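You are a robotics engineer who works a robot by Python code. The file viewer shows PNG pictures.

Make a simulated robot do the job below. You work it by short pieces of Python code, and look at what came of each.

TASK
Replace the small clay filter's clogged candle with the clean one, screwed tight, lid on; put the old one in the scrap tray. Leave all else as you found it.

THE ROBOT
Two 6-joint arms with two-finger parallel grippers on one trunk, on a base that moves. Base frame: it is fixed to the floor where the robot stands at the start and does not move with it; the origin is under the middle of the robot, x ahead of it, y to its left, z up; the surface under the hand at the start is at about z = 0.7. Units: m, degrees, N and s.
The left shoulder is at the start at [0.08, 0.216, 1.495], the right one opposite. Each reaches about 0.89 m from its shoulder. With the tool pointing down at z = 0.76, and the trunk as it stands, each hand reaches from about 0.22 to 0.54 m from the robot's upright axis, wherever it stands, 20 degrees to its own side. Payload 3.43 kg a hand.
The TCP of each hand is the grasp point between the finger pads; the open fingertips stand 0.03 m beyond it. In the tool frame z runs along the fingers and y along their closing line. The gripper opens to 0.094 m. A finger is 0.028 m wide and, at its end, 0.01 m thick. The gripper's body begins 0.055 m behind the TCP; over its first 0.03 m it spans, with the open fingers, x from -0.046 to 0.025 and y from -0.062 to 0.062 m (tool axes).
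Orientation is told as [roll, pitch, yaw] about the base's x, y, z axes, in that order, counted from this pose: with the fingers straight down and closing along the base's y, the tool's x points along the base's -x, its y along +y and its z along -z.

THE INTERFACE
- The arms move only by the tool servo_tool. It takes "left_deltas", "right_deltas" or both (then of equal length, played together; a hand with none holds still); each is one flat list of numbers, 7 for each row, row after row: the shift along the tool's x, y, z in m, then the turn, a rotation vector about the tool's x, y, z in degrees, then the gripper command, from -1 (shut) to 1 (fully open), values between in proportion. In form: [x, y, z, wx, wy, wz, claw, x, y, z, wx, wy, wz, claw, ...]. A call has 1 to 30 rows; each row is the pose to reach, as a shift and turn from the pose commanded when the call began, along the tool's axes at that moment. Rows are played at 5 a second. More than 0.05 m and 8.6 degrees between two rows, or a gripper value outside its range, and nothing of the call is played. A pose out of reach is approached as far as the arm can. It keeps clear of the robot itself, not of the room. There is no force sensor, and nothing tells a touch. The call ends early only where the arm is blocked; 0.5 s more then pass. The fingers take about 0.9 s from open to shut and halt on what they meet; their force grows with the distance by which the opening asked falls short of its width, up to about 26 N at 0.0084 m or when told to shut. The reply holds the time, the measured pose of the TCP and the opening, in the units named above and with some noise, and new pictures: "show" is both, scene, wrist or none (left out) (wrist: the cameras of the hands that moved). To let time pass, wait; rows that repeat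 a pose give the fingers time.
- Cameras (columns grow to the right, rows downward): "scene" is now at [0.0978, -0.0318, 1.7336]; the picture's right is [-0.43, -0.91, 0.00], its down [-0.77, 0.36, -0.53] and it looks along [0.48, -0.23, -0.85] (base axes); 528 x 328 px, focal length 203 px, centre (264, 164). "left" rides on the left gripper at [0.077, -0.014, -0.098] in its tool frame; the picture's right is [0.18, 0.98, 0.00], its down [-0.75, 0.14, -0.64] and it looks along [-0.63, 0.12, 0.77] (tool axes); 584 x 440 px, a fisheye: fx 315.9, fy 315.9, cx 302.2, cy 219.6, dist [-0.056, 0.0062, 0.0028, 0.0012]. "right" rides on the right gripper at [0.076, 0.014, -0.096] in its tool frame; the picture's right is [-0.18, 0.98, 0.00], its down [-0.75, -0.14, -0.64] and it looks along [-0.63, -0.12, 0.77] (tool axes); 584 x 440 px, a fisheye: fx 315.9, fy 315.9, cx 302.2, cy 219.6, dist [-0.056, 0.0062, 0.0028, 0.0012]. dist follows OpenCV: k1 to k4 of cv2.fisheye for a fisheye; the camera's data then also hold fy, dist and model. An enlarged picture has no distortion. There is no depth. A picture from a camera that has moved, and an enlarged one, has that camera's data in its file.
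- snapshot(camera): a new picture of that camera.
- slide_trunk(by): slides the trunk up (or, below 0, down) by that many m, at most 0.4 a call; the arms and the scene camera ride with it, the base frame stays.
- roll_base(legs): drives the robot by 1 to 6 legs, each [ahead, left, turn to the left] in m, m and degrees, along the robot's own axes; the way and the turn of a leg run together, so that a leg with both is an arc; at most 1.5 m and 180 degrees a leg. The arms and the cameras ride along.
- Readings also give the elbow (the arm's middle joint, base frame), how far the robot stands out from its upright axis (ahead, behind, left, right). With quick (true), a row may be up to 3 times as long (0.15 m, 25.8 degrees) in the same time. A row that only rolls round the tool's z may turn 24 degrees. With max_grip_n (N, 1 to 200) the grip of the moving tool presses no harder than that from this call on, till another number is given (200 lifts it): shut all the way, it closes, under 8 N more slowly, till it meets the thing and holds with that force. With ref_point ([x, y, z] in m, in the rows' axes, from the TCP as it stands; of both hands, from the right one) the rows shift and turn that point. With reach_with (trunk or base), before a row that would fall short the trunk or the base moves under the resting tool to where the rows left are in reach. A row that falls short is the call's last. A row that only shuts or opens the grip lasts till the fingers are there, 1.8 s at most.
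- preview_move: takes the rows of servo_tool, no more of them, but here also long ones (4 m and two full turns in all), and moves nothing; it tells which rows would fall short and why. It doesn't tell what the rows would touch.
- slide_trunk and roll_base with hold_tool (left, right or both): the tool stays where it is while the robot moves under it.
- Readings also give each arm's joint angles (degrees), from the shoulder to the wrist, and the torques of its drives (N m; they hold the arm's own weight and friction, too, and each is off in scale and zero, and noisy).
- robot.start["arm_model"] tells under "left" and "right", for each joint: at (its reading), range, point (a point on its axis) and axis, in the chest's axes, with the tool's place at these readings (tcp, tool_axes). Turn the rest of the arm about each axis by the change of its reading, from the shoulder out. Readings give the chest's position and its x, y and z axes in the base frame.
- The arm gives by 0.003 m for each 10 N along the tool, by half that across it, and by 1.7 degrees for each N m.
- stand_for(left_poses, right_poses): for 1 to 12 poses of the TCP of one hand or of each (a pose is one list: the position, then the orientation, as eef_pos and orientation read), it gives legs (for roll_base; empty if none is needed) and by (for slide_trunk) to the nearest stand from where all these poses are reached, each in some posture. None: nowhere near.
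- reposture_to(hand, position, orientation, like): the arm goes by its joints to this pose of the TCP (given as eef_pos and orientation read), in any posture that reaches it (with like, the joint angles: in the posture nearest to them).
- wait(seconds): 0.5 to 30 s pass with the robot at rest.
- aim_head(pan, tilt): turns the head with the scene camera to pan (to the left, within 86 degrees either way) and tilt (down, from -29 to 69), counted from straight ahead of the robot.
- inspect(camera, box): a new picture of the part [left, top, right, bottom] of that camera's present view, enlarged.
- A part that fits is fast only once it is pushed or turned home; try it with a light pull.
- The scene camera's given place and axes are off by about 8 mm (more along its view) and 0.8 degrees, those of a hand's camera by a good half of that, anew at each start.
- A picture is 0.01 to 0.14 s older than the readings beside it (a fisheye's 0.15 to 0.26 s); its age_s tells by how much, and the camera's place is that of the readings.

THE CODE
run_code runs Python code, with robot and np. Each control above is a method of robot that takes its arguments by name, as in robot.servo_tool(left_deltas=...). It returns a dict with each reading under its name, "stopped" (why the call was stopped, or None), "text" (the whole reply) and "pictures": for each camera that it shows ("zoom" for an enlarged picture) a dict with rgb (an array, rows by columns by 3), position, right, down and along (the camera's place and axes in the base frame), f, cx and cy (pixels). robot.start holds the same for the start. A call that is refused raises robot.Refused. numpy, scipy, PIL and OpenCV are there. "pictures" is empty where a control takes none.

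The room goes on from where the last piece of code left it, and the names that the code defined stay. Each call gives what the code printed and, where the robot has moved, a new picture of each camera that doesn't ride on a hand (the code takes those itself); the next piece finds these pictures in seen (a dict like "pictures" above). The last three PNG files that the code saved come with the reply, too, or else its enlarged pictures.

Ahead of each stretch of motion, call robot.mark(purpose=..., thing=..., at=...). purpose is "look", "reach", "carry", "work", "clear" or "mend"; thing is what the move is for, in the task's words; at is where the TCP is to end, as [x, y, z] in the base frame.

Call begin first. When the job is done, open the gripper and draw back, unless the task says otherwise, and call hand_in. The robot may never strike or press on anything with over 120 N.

Request:
begin()

```text
The code runs in /workdir/runs/start0.
time_s: 0.0
left_eef_pos: [0.602, 0.0806, 1.1141]
left_orientation: [0.0, 0.0, -0.1]
left_width: 0.0942
left_joint angles: [-14.5, 34.8, 0.0, 80.2, 0.0, -115.0, 14.5]
left_joint torques: [1.24, 17.57, 0.74, 6.42, -0.04, -0.06, -0.04]
left_elbow: [0.3082, 0.1582, 1.2173]
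right_eef_pos: [0.4904, -0.4092, 1.0498]
right_orientation: [0.0, 0.0, 0.0]
right_width: 0.094
right_joint angles: [25.3, 18.1, 0.0, 95.8, 0.0, -113.9, -25.3]
right_joint torques: [-0.04, 13.88, 0.09, 6.43, -0.03, -0.03, 0.05]
right_elbow: [0.2132, -0.2792, 1.162]
trunk travel left (down, up): [-0.826, 0.014]
robot x, y, heading: [-0.0009, -0.0012, 0.0]
stands out: [0.652, 0.332, 0.304, 0.471]
chest position: [0.0011, -0.0005, 1.4946]
chest axes: [[1.0, 0.0, -0.0003], [0.0, 1.0, 0.0001], [0.0003, -0.0001, 1.0]]
head pan, tilt: [-25.2, 58.0]
at 0 s; pictures: scene
```

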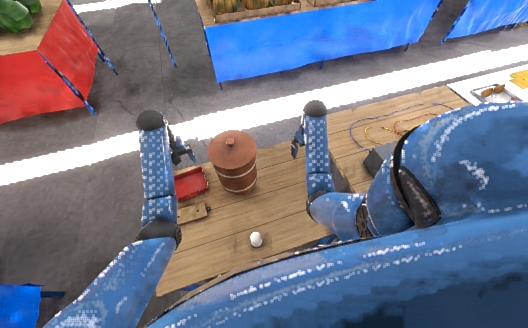

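```python
import numpy as np
from PIL import Image
print(robot.start.keys())
print(robot.start['arm_model'])
p=robot.start['pictures']
for k,v in p.items(): print(k,{a:b for a,b in v.items() if a!='rgb'})
z=robot.inspect(camera='scene',box=[150,110,330,270])
Image.fromarray(z['pictures']['zoom']['rgb']).save('z1.png')
print({a:b for a,b in z['pictures']['zoom'].items() if a!='rgb'}, z['pictures']['zoom']['rgb'].shape)
l=robot.snapshot(camera='left'); r=robot.snapshot(camera='right')
Image.fromarray(l['pictures']['left']['rgb']).save('l.png')
Image.fromarray(r['pictures']['right']['rgb']).save('r.png')
print(l['text'])
print({a:b for a,b in l['pictures']['left'].items() if a!='rgb'})
```

```text
dict_keys(['stopped', 'text', 'time_s', 'left_eef_pos', 'left_orientation', 'left_width', 'left_joint angles', 'left_joint torques', 'left_elbow', 'right_eef_pos', 'right_orientation', 'right_width', 'right_joint angles', 'right_joint torques', 'right_elbow', 'trunk travel left (down, up)', 'robot x, y, heading', 'stands out', 'chest position', 'chest axes', 'head pan, tilt', 'pictures', 'arm_model'])
{'left': {'at': [-14.49, 34.78, 0.0, 80.24, 0.0, -115.02, 14.49], 'range': [[-107.0, 107.0], [-66.0, 124.0], [0.0, 0.0], [2.0, 147.0], [-164.0, 164.0], [-115.0, 115.0], [-172.0, 172.0]], 'point': [[0.0796, 0.2157, 0.1021], [0.0796, 0.2157, 0.0002], [0.1397, 0.2002, -0.0891], [0.3093, 0.1564, -0.2763], [0.4136, 0.1294, -0.2668], [0.603, 0.0805, -0.1754], [0.603, 0.0805, -0.2454]], 'axis': [[-0.0003, 0.0001, 1.0], [-0.2502, -0.9682, 0.0], [0.0, 0.0, 0.0], [-0.2502, -0.9682, 0.0], [-0.8772, 0.2267, -0.4232], [-0.2502, -0.9682, 0.0], [-0.0003, 0.0, 1.0]], 'slides': [False, False, False, False, False, False, False], 'tcp': [0.6031, 0.0805, -0.3804], 'tool_axes': [[-1.0, 0.0, -0.0003], [0.0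, 1.0, 0.0], [0.0003, 0.0, -1.0]]}, 'right': {'at': [25.3, 18.05, 0.0, 95.83, 0.0, -113.89, -25.3], 'range': [[-107.0, 107.0], [-66.0, 124.0], [0.0, 0.0], [2.0, 147.0], [-164.0, 164.0], [-115.0, 115.0], [-172.0, 172.0]], 'point': [[0.0796, -0.2155, 0.1021], [0.0796, -0.2155, 0.0002], [0.1101, -0.2299, -0.1031], [0.2131, -0.2786, -0.3328], [0.3106, -0.3247, -0.3255], [0.4891, -0.4091, -0.238], [0.4891, -0.4091, -0.308]], 'axis': [[0.0003, -0.0001, -1.0], [-0.4273, -0.9041, 0.0], [0.0, 0.0, 0.0], [-0.4273, -0.9041, 0.0], [0.8266, -0.3907, 0.4051], [-0.4274, -0.9041, 0.0], [0.0002, -0.0001, -1.0]], 'slides': [False, False, False, False, False, False, False], 'tcp': [0.4891, -0.4091, -0.443], 'tool_axes': [[-1.0, 0.0001, -0.0002], [0.0001, 1.0, -0.0001], [0.0002, -0.0001, -1.0]]}}
scene {'position': array([ 0.0978, -0.0318,  1.7336]), 'right': array([-0.4253, -0.9051,  0.    ]), 'down': array([-0.7676,  0.3607, -0.5298]), 'along': array([ 0.4795, -0.2253, -0.8481]), 'f': 203.0, 'cx': 264.0, 'cy': 164.0, 'age_s': 0.082}
right {'position': array([ 0.4153, -0.3958,  1.1465]), 'right': array([ 1.841e-01,  9.829e-01, -8.000e-04]), 'down': array([ 0.7534, -0.1405,  0.6423]), 'along': array([ 0.6312, -0.1189, -0.7664]), 'f': 315.9, 'cx': 302.2, 'cy': 219.6, 'fy': 315.9, 'dist': array([-0.056 ,  0.0062,  0.0028,  0.0012]), 'model': 'fisheye', 'age_s': 0.204}
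left {'position': array([0.5272, 0.0662, 1.2115]), 'right': array([-1.831e-01,  9.831e-01, -2.000e-04]), 'down': array([0.7543, 0.1406, 0.6414]), 'along': array([ 0.6306,  0.1173, -0.7673]), 'f': 315.9, 'cx': 302.2, 'cy': 219.6, 'fy': 315.9, 'dist': array([-0.056 ,  0.0062,  0.0028,  0.0012]), 'model': 'fisheye', 'age_s': 0.192}
{'position': array([ 0.0978, -0.0318,  1.7336]), 'right': array([-0.4253, -0.9051,  0.    ]), 'down': array([-0.7676,  0.3607, -0.5298]), 'along': array([ 0.4795, -0.2253, -0.8481]), 'f': 416.1, 'cx': 313.2, 'cy': 110.7, 'age_s': 0.082} (328, 528, 3)
taken
{'position': array([0.5272, 0.0662, 1.2115]), 'right': array([-1.831e-01,  9.831e-01, -2.000e-04]), 'down': array([0.7543, 0.1406, 0.6414]), 'along': array([ 0.6306,  0.1173, -0.7673]), 'f': 315.9, 'cx': 302.2, 'cy': 219.6, 'fy': 315.9, 'dist': array([-0.056 ,  0.0062,  0.0028,  0.0012]), 'model': 'fisheye', 'age_s': 0.192}
at 0 s; pictures: z1.png, l.png, r.png
```

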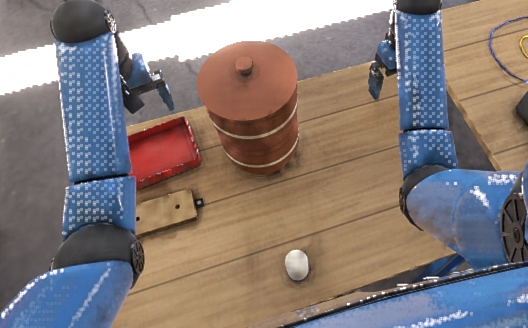

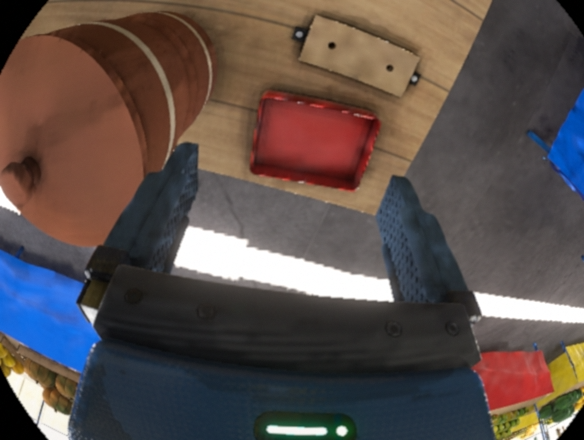

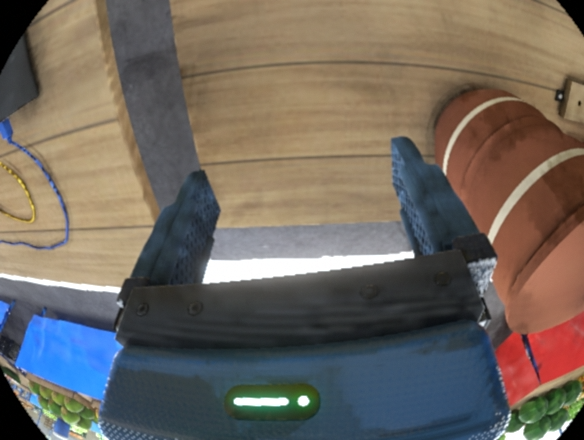

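```python
import cv2
def save(res,name,cam='zoom',scale=1):
    im=res['pictures'][cam]['rgb']
    if scale!=1: im=cv2.resize(im,None,fx=scale,fy=scale,interpolation=cv2.INTER_CUBIC)
    Image.fromarray(im).save(name); return res['pictures'][cam]
Z1=save(robot.inspect(camera='scene',box=[190,125,280,205]),'z1.png',scale=2)
Z2=save(robot.inspect(camera='scene',box=[212,212,300,267]),'z2.png',scale=2)
Z3=save(robot.inspect(camera='scene',box=[150,160,238,230]),'z3.png',scale=2)
for Z in (Z1,Z2,Z3): print({a:b for a,b in Z.items() if a!='rgb'})
```

```text
{'position': array([ 0.0978, -0.0318,  1.7336]), 'right': array([-0.4253, -0.9051,  0.    ]), 'down': array([-0.7676,  0.3607, -0.5298]), 'along': array([ 0.4795, -0.2253, -0.8481]), 'f': 832.3, 'cx': 382.9, 'cy': 159.9, 'age_s': 0.082}
{'position': array([ 0.0978, -0.0318,  1.7336]), 'right': array([-0.4253, -0.9051,  0.    ]), 'down': array([-0.7676,  0.3607, -0.5298]), 'along': array([ 0.4795, -0.2253, -0.8481]), 'f': 1210.6, 'cx': 311.7, 'cy': -286.3, 'age_s': 0.082}
{'position': array([ 0.0978, -0.0318,  1.7336]), 'right': array([-0.4253, -0.9051,  0.    ]), 'down': array([-0.7676,  0.3607, -0.5298]), 'along': array([ 0.4795, -0.2253, -0.8481]), 'f': 951.1, 'cx': 592.0, 'cy': 18.7, 'age_s': 0.082}
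at 0 s; pictures: z1.png, z2.png, z3.png
```

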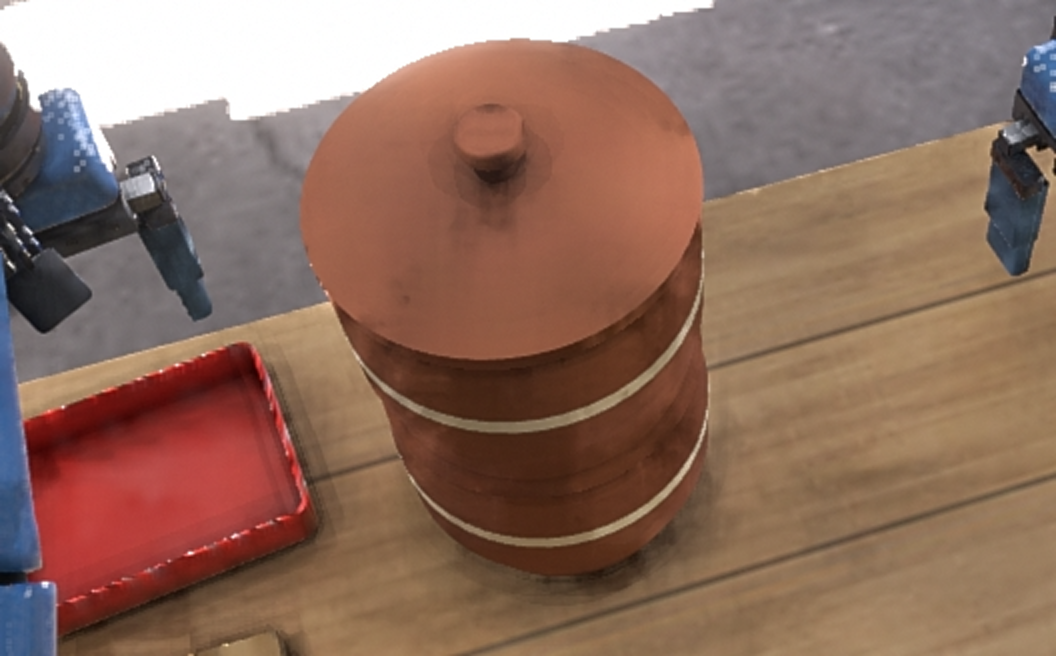

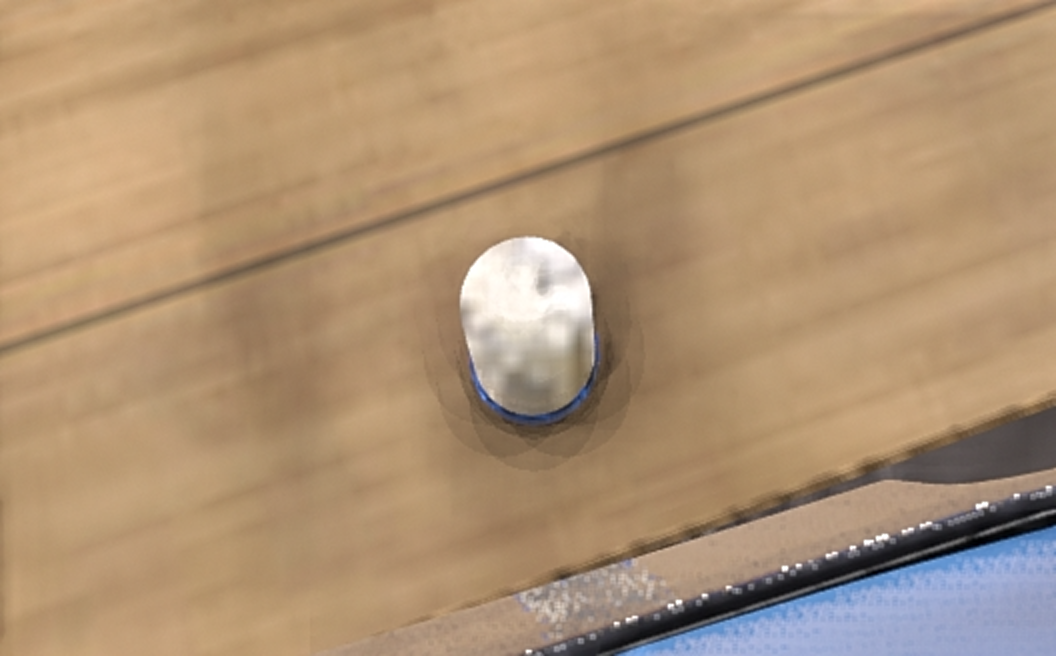

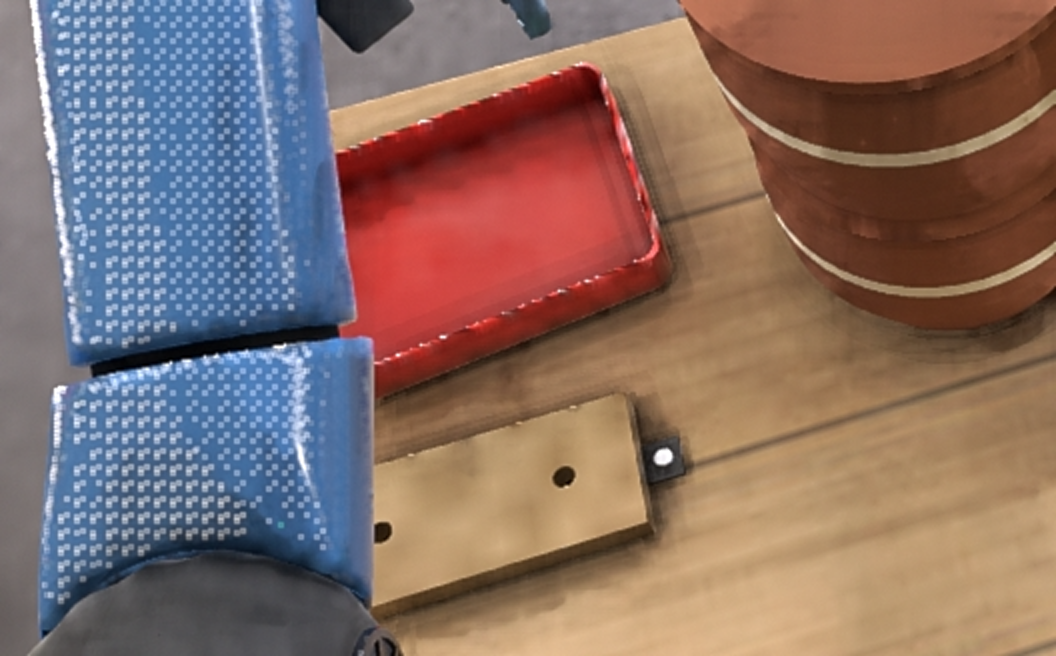

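```python
ZL1=save(robot.inspect(camera='left',box=[230,0,450,200]),'z1.png',scale=2)
ZL2=save(robot.inspect(camera='left',box=[0,0,260,260]),'z2.png',scale=2)
ZR1=save(robot.inspect(camera='right',box=[380,60,584,340]),'z3.png',scale=2)
for Z in (ZL1,ZL2,ZR1): print({a:b for a,b in Z.items() if a!='rgb'},Z['rgb'].shape)
```

```text
{'position': array([0.5272, 0.0662, 1.2115]), 'right': array([-1.831e-01,  9.831e-01, -2.000e-04]), 'down': array([0.7543, 0.1406, 0.6414]), 'along': array([ 0.6306,  0.1173, -0.7673]), 'f': 611.4, 'cx': 179.0, 'cy': 611.7, 'age_s': 0.192} (584, 584, 3)
{'position': array([0.5272, 0.0662, 1.2115]), 'right': array([-1.831e-01,  9.831e-01, -2.000e-04]), 'down': array([0.7543, 0.1406, 0.6414]), 'along': array([ 0.6306,  0.1173, -0.7673]), 'f': 247.8, 'cx': 531.2, 'cy': 531.2, 'age_s': 0.192} (584, 584, 3)
{'position': array([ 0.4153, -0.3958,  1.1465]), 'right': array([ 1.841e-01,  9.829e-01, -8.000e-04]), 'down': array([ 0.7534, -0.1405,  0.6423]), 'along': array([ 0.6312, -0.1189, -0.7664]), 'f': 375.1, 'cx': -60.4, 'cy': 345.2, 'age_s': 0.204} (584, 584, 3)
at 0 s; pictures: z1.png, z2.png, z3.png
```

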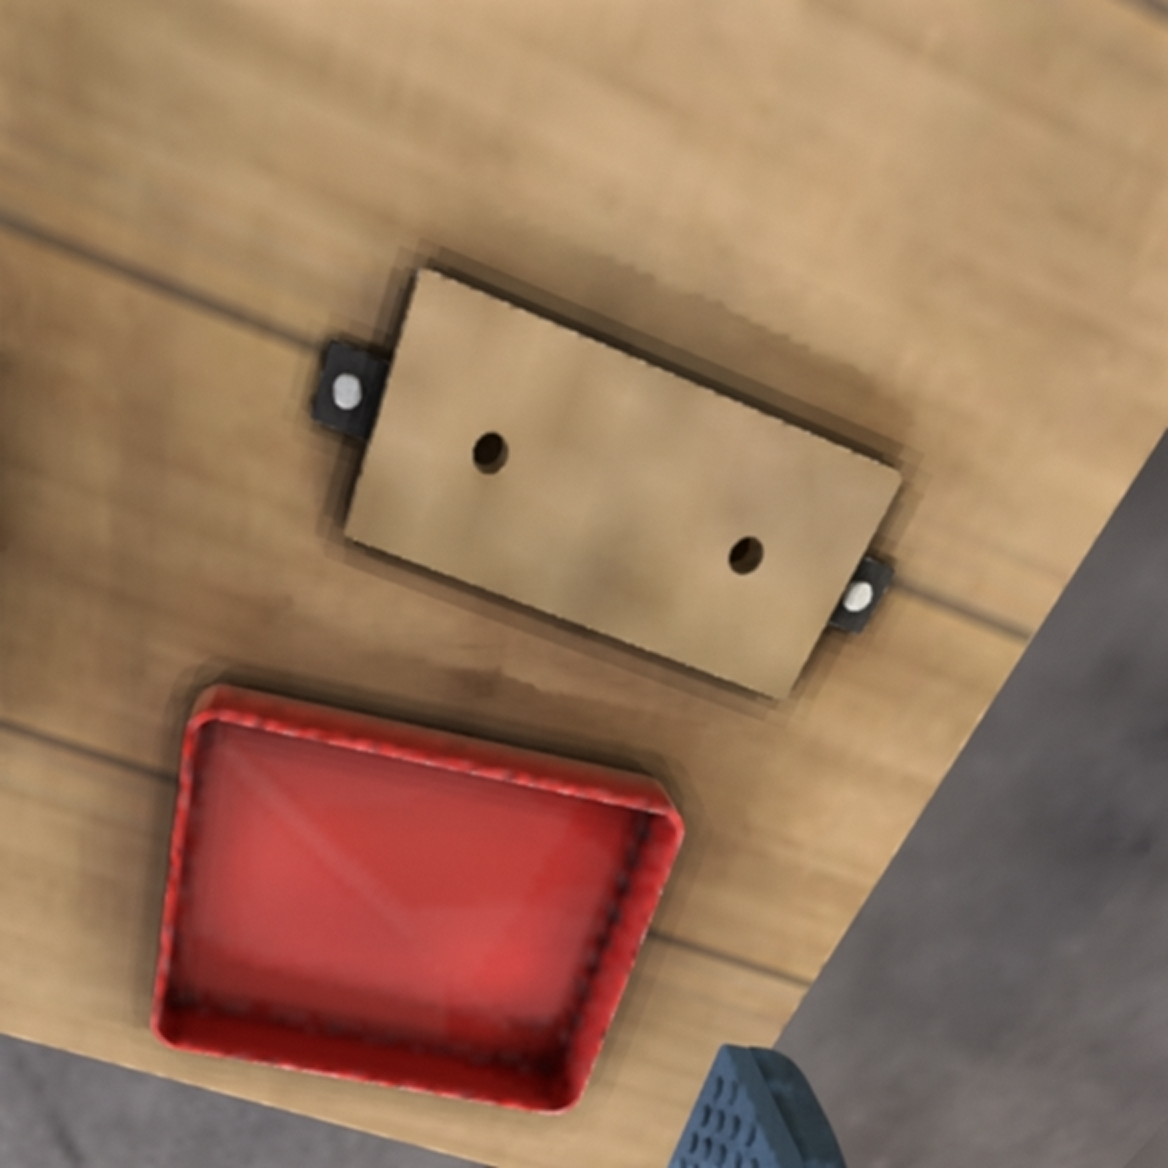

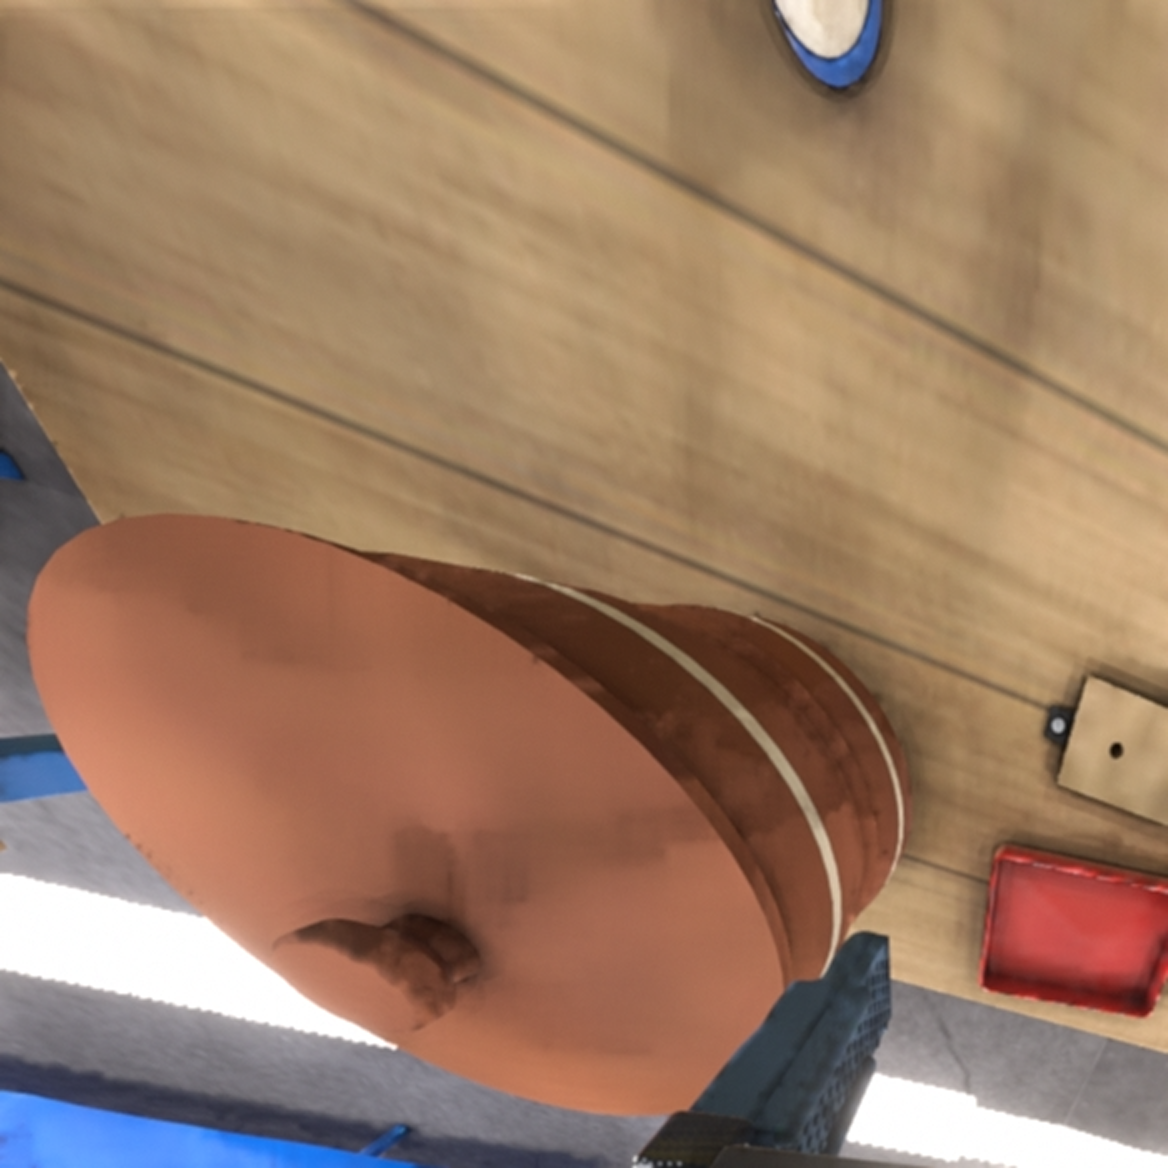

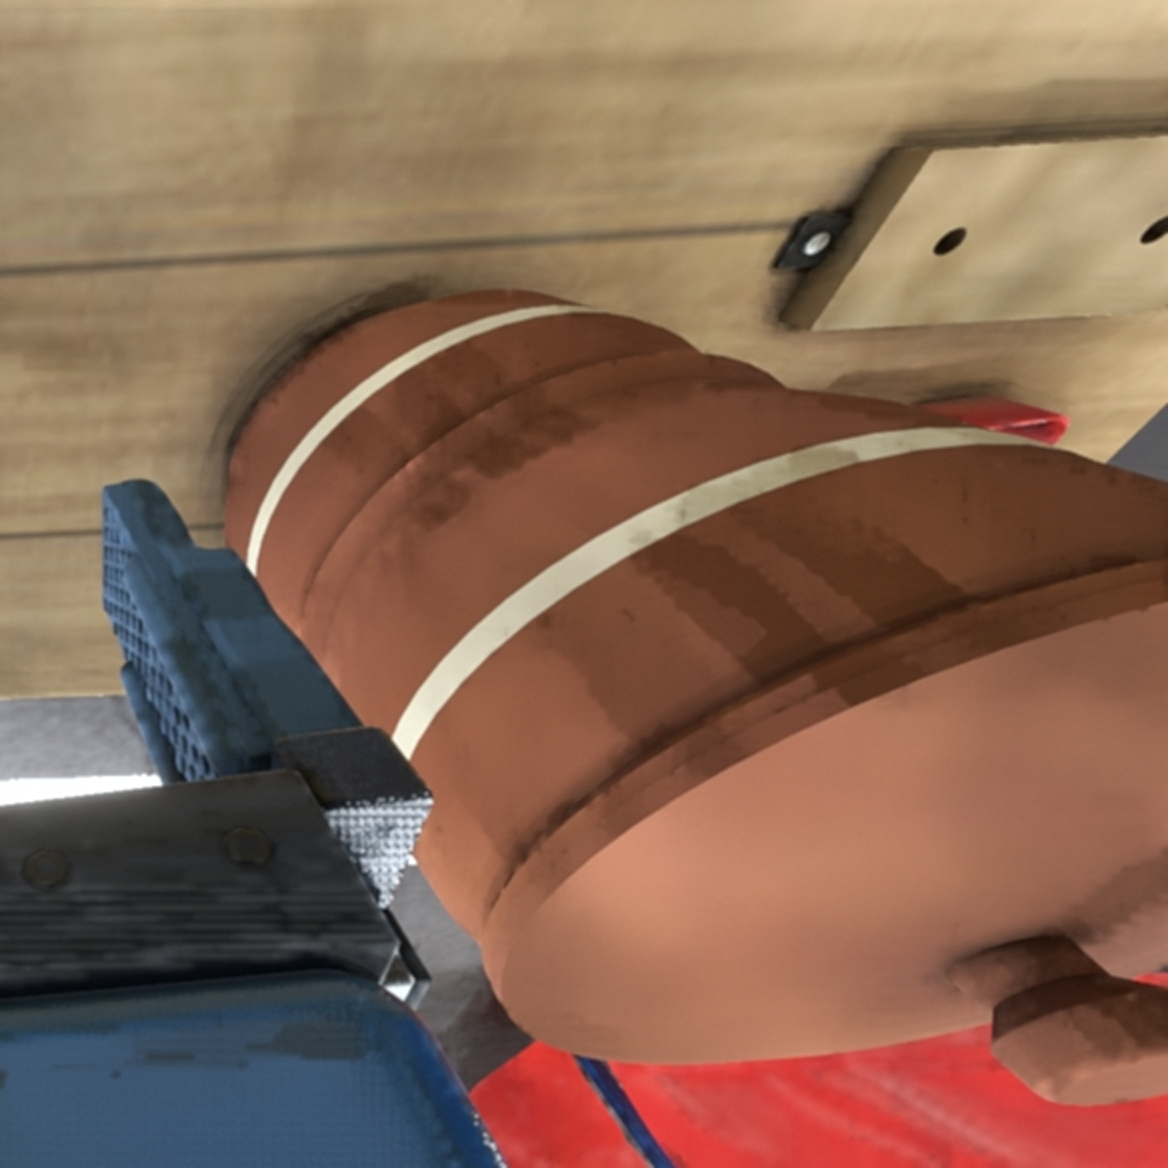

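```python
from scipy.spatial.transform import Rotation as Rot
from scipy.optimize import least_squares
def ray(P,u,v,s=1):
    u=(u+0.5)/s-0.5; v=(v+0.5)/s-0.5
    if P.get('model')=='fisheye':
        K=np.array([[P['f'],0,P['cx']],[0,P['fy'],P['cy']],[0,0,1]])
        xd=(u-P['cx'])/P['f']; yd=(v-P['cy'])/P['fy']; td=np.hypot(xd,yd); k=P['dist']; t=td
        for _ in range(20):
            t=td/(1+k[0]*t**2+k[1]*t**4+k[2]*t**6+k[3]*t**8)
        x,y,w=(np.sin(t)*xd/td,np.sin(t)*yd/td,np.cos(t)) if td>1e-9 else (0,0,1)
    else:
        x=(u-P['cx'])/P['f']; y=(v-P['cy'])/P['f']; w=1
    d=x*np.array(P['right'])+y*np.array(P['down'])+w*np.array(P['along'])
    return np.array(P['position']),d/np.linalg.norm(d)
def proj(P,X,s=1):
    X=np.atleast_2d(X)-np.array(P['position'])
    x=X@P['right'];y=X@P['down'];w=X@P['along']
    if P.get('model')=='fisheye':
        r=np.hypot(x,y);t=np.arctan2(r,w);k=P['dist']
        td=t*(1+k[0]*t**2+k[1]*t**4+k[2]*t**6+k[3]*t**8)
        u=P['cx']+P['f']*td*x/np.maximum(r,1e-9); v=P['cy']+P['fy']*td*y/np.maximum(r,1e-9)
    else:
        u=P['cx']+P['f']*x/w; v=P['cy']+P['f']*y/w
    return np.stack([(u+0.5)*s-0.5,(v+0.5)*s-0.5],1)
def tri(*rays):
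    A=np.zeros((3,3));b=np.zeros(3)
    for o,d in rays:
        M=np.eye(3)-np.outer(d,d);A+=M;b+=M@o
    X=np.linalg.solve(A,b)
    return X.round(4),[round(float(np.linalg.norm(np.cross(X-o,d))),4) for o,d in rays]
def onz(r,z):
    o,d=r;return (o+d*(z-o[2])/d[2]).round(4)
print('hole1',tri(ray(Z3,564,476,2),ray(ZL1,490,452,2),ray(ZR1,950,241,2)))
print('hole2',tri(ray(Z3,381,531,2),ray(ZL1,745,555,2),ray(ZR1,1157,231,2)))
print('screw',tri(ray(Z3,663,457,2),ray(ZL1,347,391,2),ray(ZR1,817,243,2)))
print('tray corner far right',tri(ray(Z3,595,66,2),ray(ZL1,160,1040,2)))
print('tray corner near right',tri(ray(Z3,657,255,2),ray(ZL1,200,717,2)))
print('knob top', tri(ray(Z1,489,130,2),ray(ZL2,360,975,2),ray(ZR1,1110,1060,2)))
print('candle', onz(ray(Z2,533,375,2),0.70), onz(ray(ZL2,828,0,2),0.70))
```

```text
hole1 (array([0.5809, 0.1295, 0.6981]), [0.0112, 0.007, 0.0065])
hole2 (array([0.5954, 0.2317, 0.6959]), [0.0119, 0.0067, 0.0074])
screw (array([0.5738, 0.0766, 0.6853]), [0.0115, 0.0072, 0.0065])
tray corner far right (array([0.8238, 0.0355, 0.7197]), [0.0134, 0.0134])
tray corner near right (array([0.7006, 0.0386, 0.6702]), [0.0097, 0.0097])
knob top (array([ 0.6461, -0.1369,  1.0665]), [0.0088, 0.0064, 0.0048])
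candle [ 0.289 -0.081  0.7  ] [ 0.3123 -0.089   0.7   ]
at 0 s; pictures: none, as the robot has not moved
```

```python
Lp=l['pictures']['left'];Rp=r['pictures']['right']
print(proj(Lp,[0.30,-0.085,0.74]),proj(Rp,[0.30,-0.085,0.74]))
ZL3=save(robot.inspect(camera='left',box=[0,0,200,10]),'z1.png',scale=2)
ZR3=save(robot.inspect(camera='right',box=[384,0,584,10]),'z2.png',scale=2)
Z4=save(robot.inspect(camera='scene',box=[238,226,274,252]),'z3.png',scale=2)
for Z in (ZL3,ZR3,Z4): print({a:b for a,b in Z.items() if a!='rgb'},Z['rgb'].shape)
```

```text
[[ 226.90381209 -128.93462535]] [[508.80957965 -64.72532828]]
{'position': array([0.5272, 0.0662, 1.2115]), 'right': array([-1.831e-01,  9.831e-01, -2.000e-04]), 'down': array([0.7543, 0.1406, 0.6414]), 'along': array([ 0.6306,  0.1173, -0.7673]), 'f': 338.1, 'cx': 724.9, 'cy': 724.9, 'age_s': 0.192} (584, 584, 3)
{'position': array([ 0.4153, -0.3958,  1.1465]), 'right': array([ 1.841e-01,  9.829e-01, -8.000e-04]), 'down': array([ 0.7534, -0.1405,  0.6423]), 'along': array([ 0.6312, -0.1189, -0.7664]), 'f': 321.3, 'cx': -105.3, 'cy': 688.9, 'age_s': 0.204} (584, 584, 3)
{'position': array([ 0.0978, -0.0318,  1.7336]), 'right': array([-0.4253, -0.9051,  0.    ]), 'down': array([-0.7676,  0.3607, -0.5298]), 'along': array([ 0.4795, -0.2253, -0.8481]), 'f': 2560.8, 'cx': 364.9, 'cy': -782.2, 'age_s': 0.082} (328, 528, 3)
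at 0 s; pictures: z1.png, z2.png, z3.png
```

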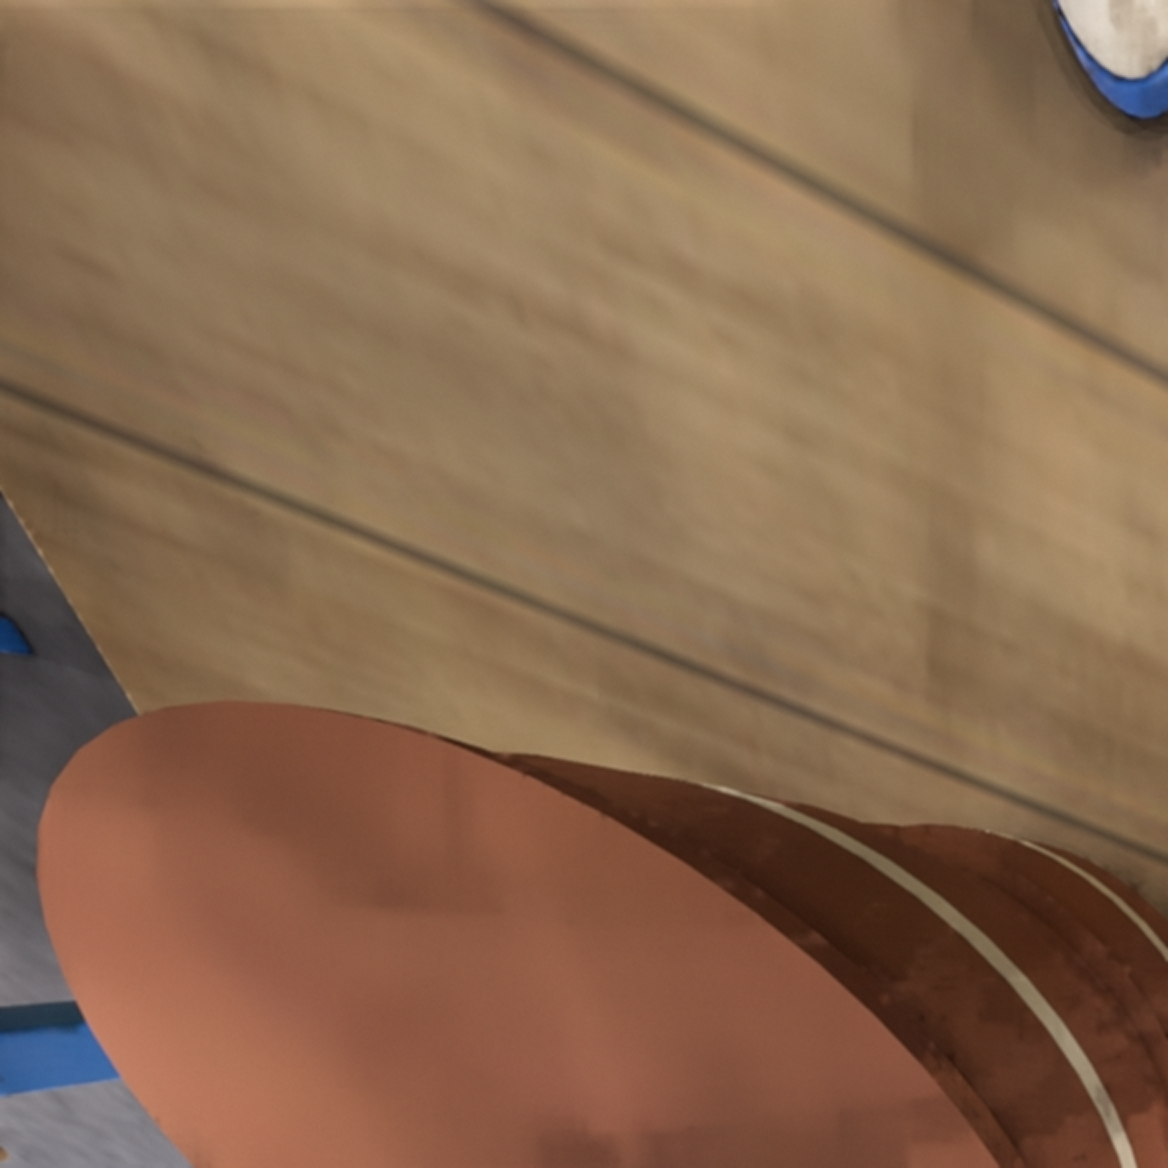

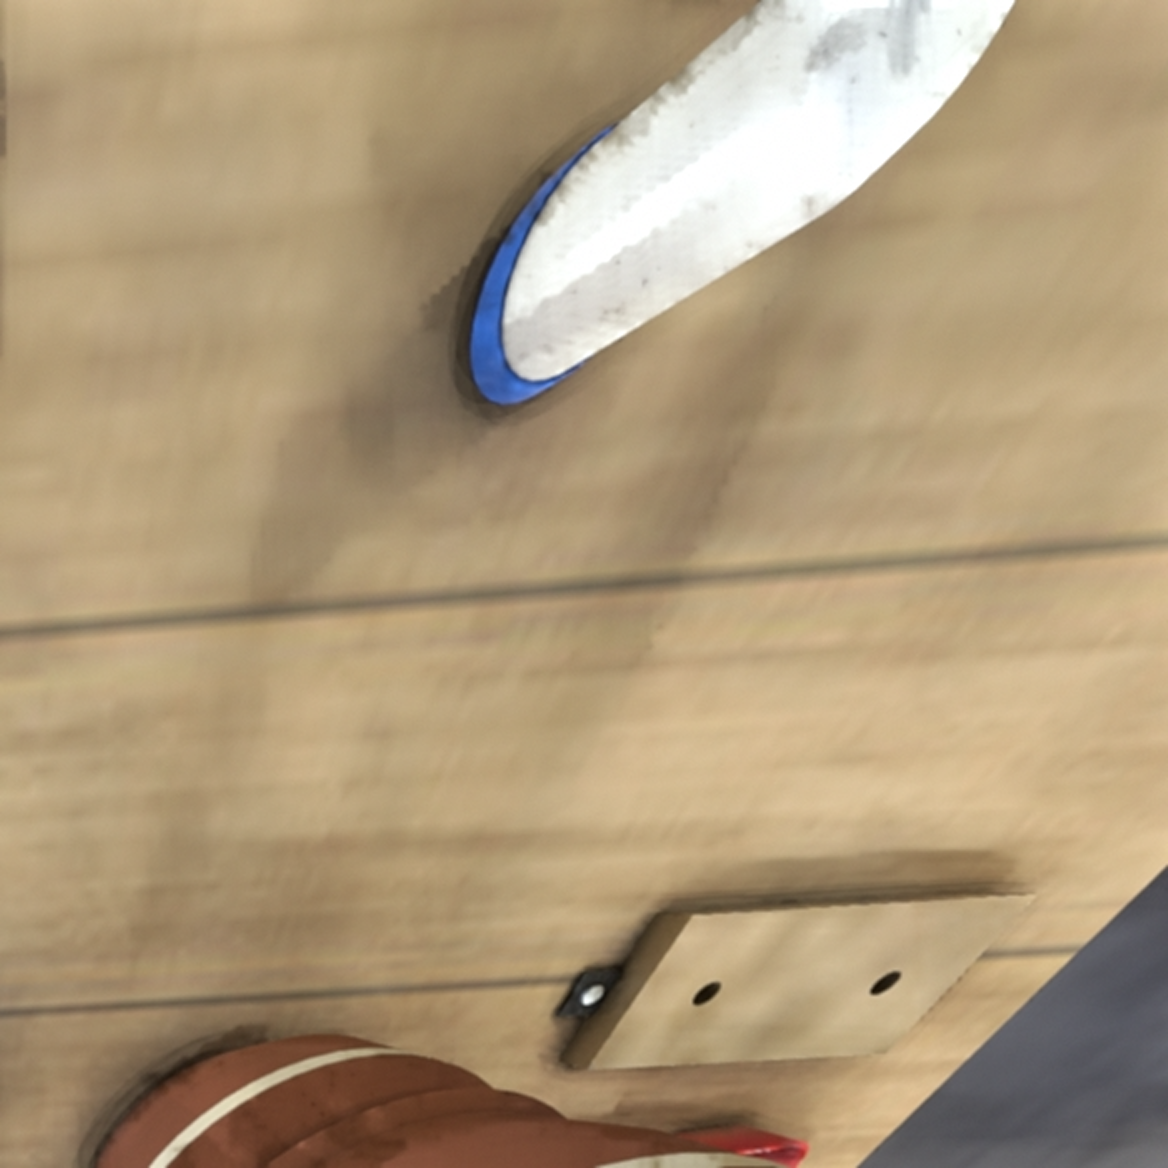

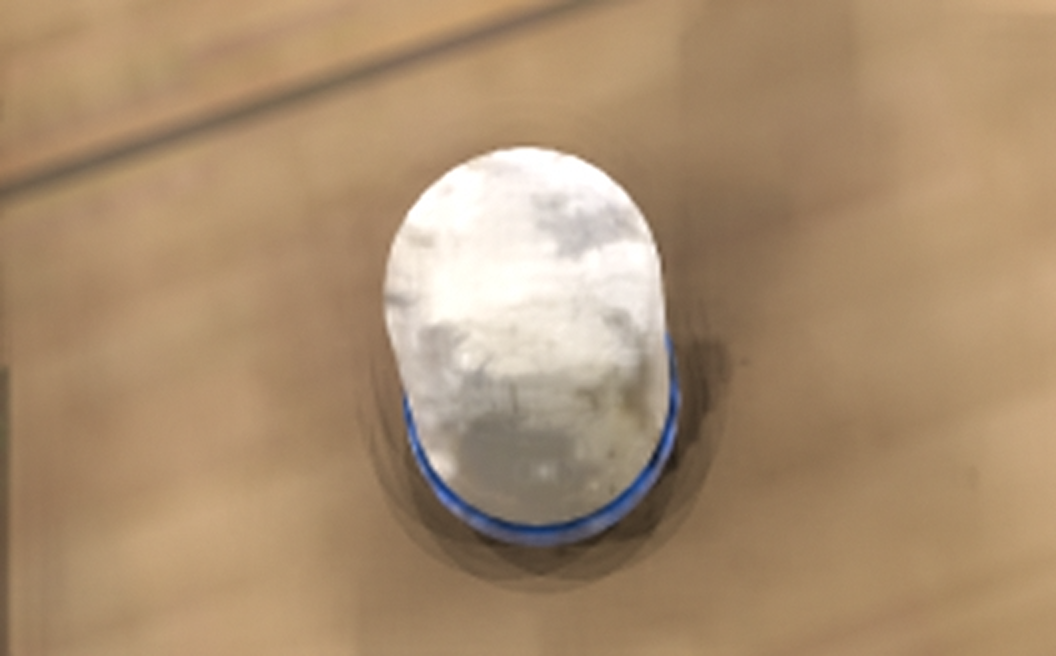

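```python
S0=robot.snapshot(camera='scene')['pictures']['scene']
ZA=save(robot.inspect(camera='scene',box=[100,130,400,328]),'z1.png',scale=2)
ZB=save(robot.inspect(camera='scene',box=[280,70,528,230]),'z2.png',scale=2)
ZC=save(robot.inspect(camera='scene',box=[130,220,290,328]),'z3.png',scale=2)
for Z in (ZA,ZB,ZC): print({a:b for a,b in Z.items() if a!='rgb'},Z['rgb'].shape)
print(robot.stand_for(left_poses=[[0.645,-0.137,0.97,0,0,0],[0.645,-0.137,1.13,0,0,0],[0.3,-0.085,0.77,0,0,0]],right_poses=[[0.645,-0.137,1.05,0,0,0]]))
```

```text
{'position': array([ 0.0978, -0.0318,  1.7336]), 'right': array([-0.4253, -0.9051,  0.    ]), 'down': array([-0.7676,  0.3607, -0.5298]), 'along': array([ 0.4795, -0.2253, -0.8481]), 'f': 336.3, 'cx': 287.2, 'cy': 56.3, 'age_s': 0.082} (328, 528, 3)
{'position': array([ 0.0978, -0.0318,  1.7336]), 'right': array([-0.4253, -0.9051,  0.    ]), 'down': array([-0.7676,  0.3607, -0.5298]), 'along': array([ 0.4795, -0.2253, -0.8481]), 'f': 416.1, 'cx': -13.2, 'cy': 192.7, 'age_s': 0.082} (328, 528, 3)
{'position': array([ 0.0978, -0.0318,  1.7336]), 'right': array([-0.4253, -0.9051,  0.    ]), 'down': array([-0.7676,  0.3607, -0.5298]), 'along': array([ 0.4795, -0.2253, -0.8481]), 'f': 616.5, 'cx': 428.0, 'cy': -170.1, 'age_s': 0.082} (328, 528, 3)
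{'stopped': None, 'text': 'legs: [[0.075, -0.075, 0.0]]\nby: 0.0', 'legs': [[0.075, -0.075, 0.0]], 'by': 0.0, 'pictures': {}}
at 0 s; pictures: scene, z1.png, z2.png, z3.png
```

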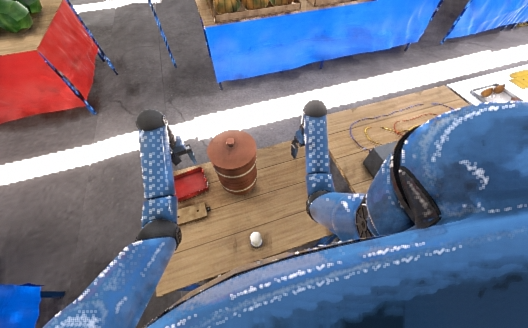

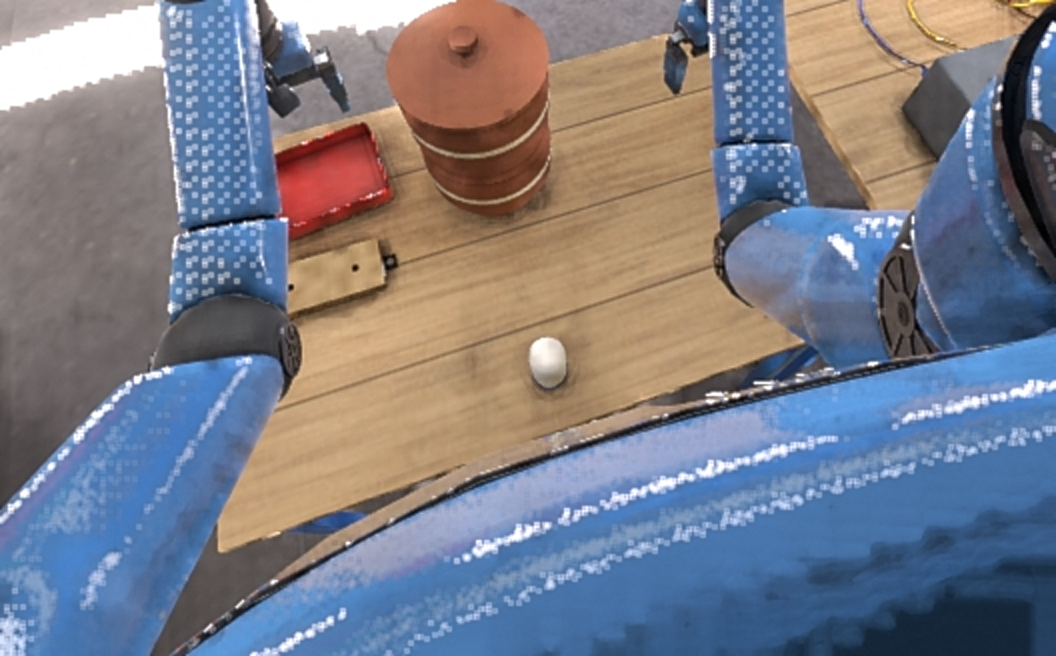

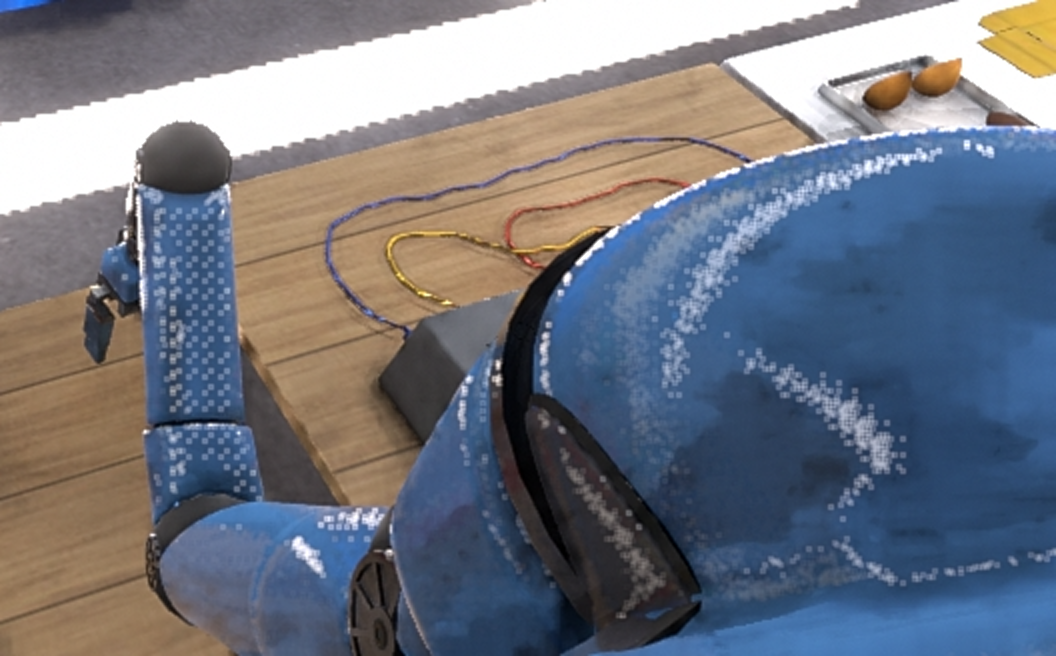

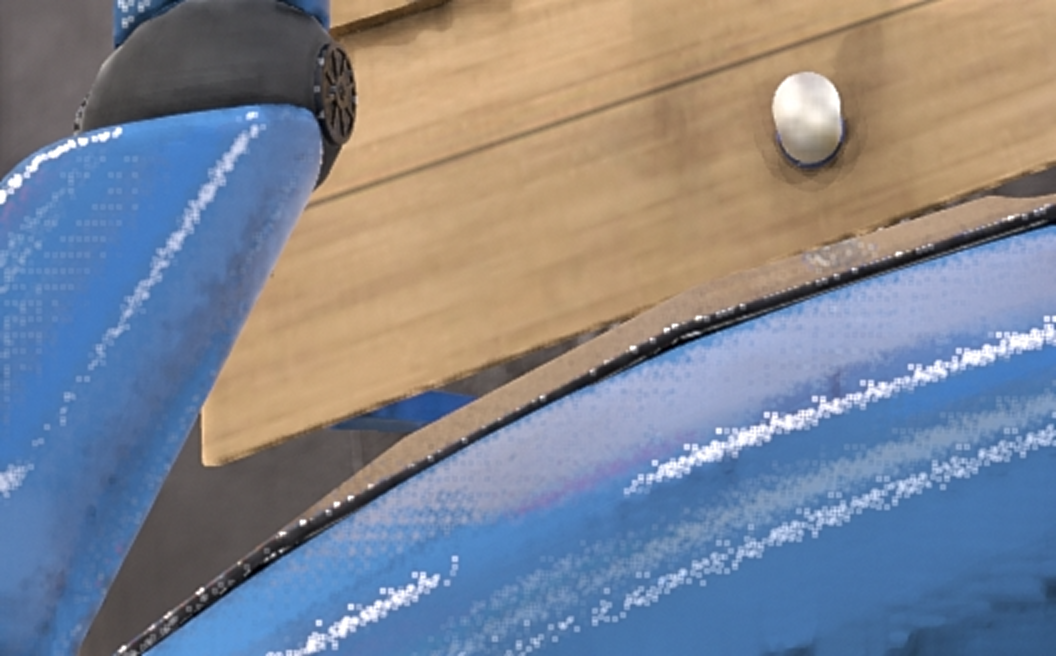

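```python
zt=0.68
for n,(P,u,v) in dict(nearleft=(ZC,203,462),near2=(ZC,1050,165),near3=(ZA,800,345),far1=(ZA,552,62),far2=(ZA,665,38),far3=(ZA,275,142)).items():
    print(n,onz(ray(P,u,v,2),zt))
for n,(P,u,v) in dict(r1=(Rp,170,10),r2=(Rp,195,165),far=(Rp,225,228),far2=(Rp,395,221)).items(): print(n,onz(ray(P,u,v),zt))
for n,(P,u,v) in dict(l1=(Lp,490,2),l2=(Lp,405,172),far=(Lp,375,214),far2=(Lp,200,171)).items(): print(n,onz(ray(P,u,v),zt))
AM=robot.start['arm_model']
def fk(h,q):
    m=AM[h];T=np.eye(4)
    for i in range(7):
        a=np.array(m['axis'][i]);
        if np.linalg.norm(a)<0.5: continue
        a=a/np.linalg.norm(a);p=np.array(m['point'][i])
        R=Rot.from_rotvec(a*np.radians(q[i]-m['at'][i])).as_matrix()
        Ti=np.eye(4);Ti[:3,:3]=R;Ti[:3,3]=p-R@p;T=T@Ti
    R0=np.array(m['tool_axes']).T
    return T[:3,:3]@np.array(m['tcp'])+T[:3,3],T[:3,:3]@R0
RD=np.diag([-1.,1,-1])
def Rof(rpy): return Rot.from_euler('xyz',rpy,degrees=True).as_matrix()@RD
def rpyof(R): return Rot.from_matrix(R@RD.T).as_euler('xyz',degrees=True)
def ik(h,p,R,chest=(0,0,1.4946),q0=None,head=0):
    m=AM[h];idx=[0,1,3,4,5,6];q0=np.array(m['at'] if q0 is None else q0,float)
    lo=np.array([m['range'][i][0] for i in idx]);hi=np.array([m['range'][i][1] for i in idx])
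    Rc=Rot.from_euler('z',head,degrees=True).as_matrix()
    pc=Rc.T@(np.array(p)-np.array(chest));Rr=Rc.T@R
    def f(x):
        q=np.zeros(7);q[idx]=x;pp,RR=fk(h,q)
        return np.r_[(pp-pc)*1000,Rot.from_matrix(RR@Rr.T).as_rotvec()*200]
    s=least_squares(f,np.clip(q0[idx],lo+.01,hi-.01),bounds=(lo,hi))
    q=np.zeros(7);q[idx]=s.x
    return q.round(1),round(float(np.linalg.norm(s.fun)),1)
for h in ('left','right'):
    for z in (0.95,1.0,1.05,1.1,1.15):
        print(h,z,ik(h,[0.645,-0.137,z],Rof([0,0,0])))
print(ik('left',[0.3,-0.085,0.77],Rof([0,0,0])),ik('right',[0.3,-0.085,0.77],Rof([0,0,0])))
```

```text
nearleft [0.2796 0.4002 0.68  ]
near2 [ 0.1953 -0.2492  0.68  ]
near3 [ 0.1719 -0.4446  0.68  ]
far1 [ 0.8181 -0.3212  0.68  ]
far2 [ 0.7765 -0.5484  0.68  ]
far3 [0.8674 0.2026 0.68  ]
r1 [ 0.3653 -0.5862  0.68  ]
r2 [ 0.6406 -0.6317  0.68  ]
far [ 0.7927 -0.6256  0.68  ]
far2 [ 0.8372 -0.2863  0.68  ]
l1 [0.4038 0.3848 0.68  ]
l2 [0.8012 0.3304 0.68  ]
far [0.9187 0.3024 0.68  ]
far2 [ 0.8754 -0.0805  0.68  ]
left 0.95 (array([-32. ,  55.8,   0. ,  12.5,   0. , -59.6,  32. ]), 48.3)
left 1.0 (array([-32. ,  59.9,   0. ,  12.5,   0. , -66.4,  32. ]), 31.5)
left 1.05 (array([-32. ,  64. ,   0. ,  12.5,   0. , -73. ,  32. ]), 17.5)
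left 1.1 (array([-32. ,  68.1,   0. ,  12.5,   0. , -79.4,  32. ]), 6.3)
left 1.15 (array([-32. ,  67.2,   0. ,  23.5,   0. , -90.7,  32. ]), 0.0)
right 0.95 (array([ -7.9,  40.5,   0. ,  40.1,   0. , -80.6,   7.9]), 0.0)
right 1.0 (array([ -7.9,  38. ,   0. ,  53.8,   0. , -91.8,   7.9]), 0.0)
right 1.05 (array([  -7.9,   37.9,    0. ,   62.9,    0. , -100.8,    7.9]), 0.0)
right 1.1 (array([  -7.9,   39.3,    0. ,   69.4,    0. , -108.8,    7.9]), 0.0)
right 1.15 (array([  -7.9,   41.7,    0. ,   73.9,    0. , -115. ,    7.9]), 3.9)
(array([-53.8,  10.4,   0. ,  54. ,   0. , -64.5,  53.8]), 0.0) (array([-30.7,  -9.4,   0. ,  76.8,   0. , -67.4,  30.7]), 0.0)
at 0 s; pictures: none, as the robot has not moved
```

```python
ZD=save(robot.inspect(camera='scene',box=[150,265,238,320]),'z1.png',scale=2)
ZE=save(robot.inspect(camera='scene',box=[275,215,363,270]),'z2.png',scale=2)
ZF=save(robot.inspect(camera='right',box=[0,0,260,20]),'z3.png',scale=2)
for z in (0.0,0.2,0.4,0.6):
    print(z,onz(ray(ZC,400,410,2),z),onz(ray(ZA,790,365,2),z))
```

```text
0.0 [0.35   0.4558 0.    ] [ 0.1906 -0.6607  0.    ]
0.2 [0.3209 0.3995 0.2   ] [ 0.1799 -0.5882  0.2   ]
0.4 [0.2918 0.3433 0.4   ] [ 0.1692 -0.5156  0.4   ]
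0.6 [0.2627 0.287  0.6   ] [ 0.1585 -0.4431  0.6   ]
at 0 s; pictures: z1.png, z2.png, z3.png
```

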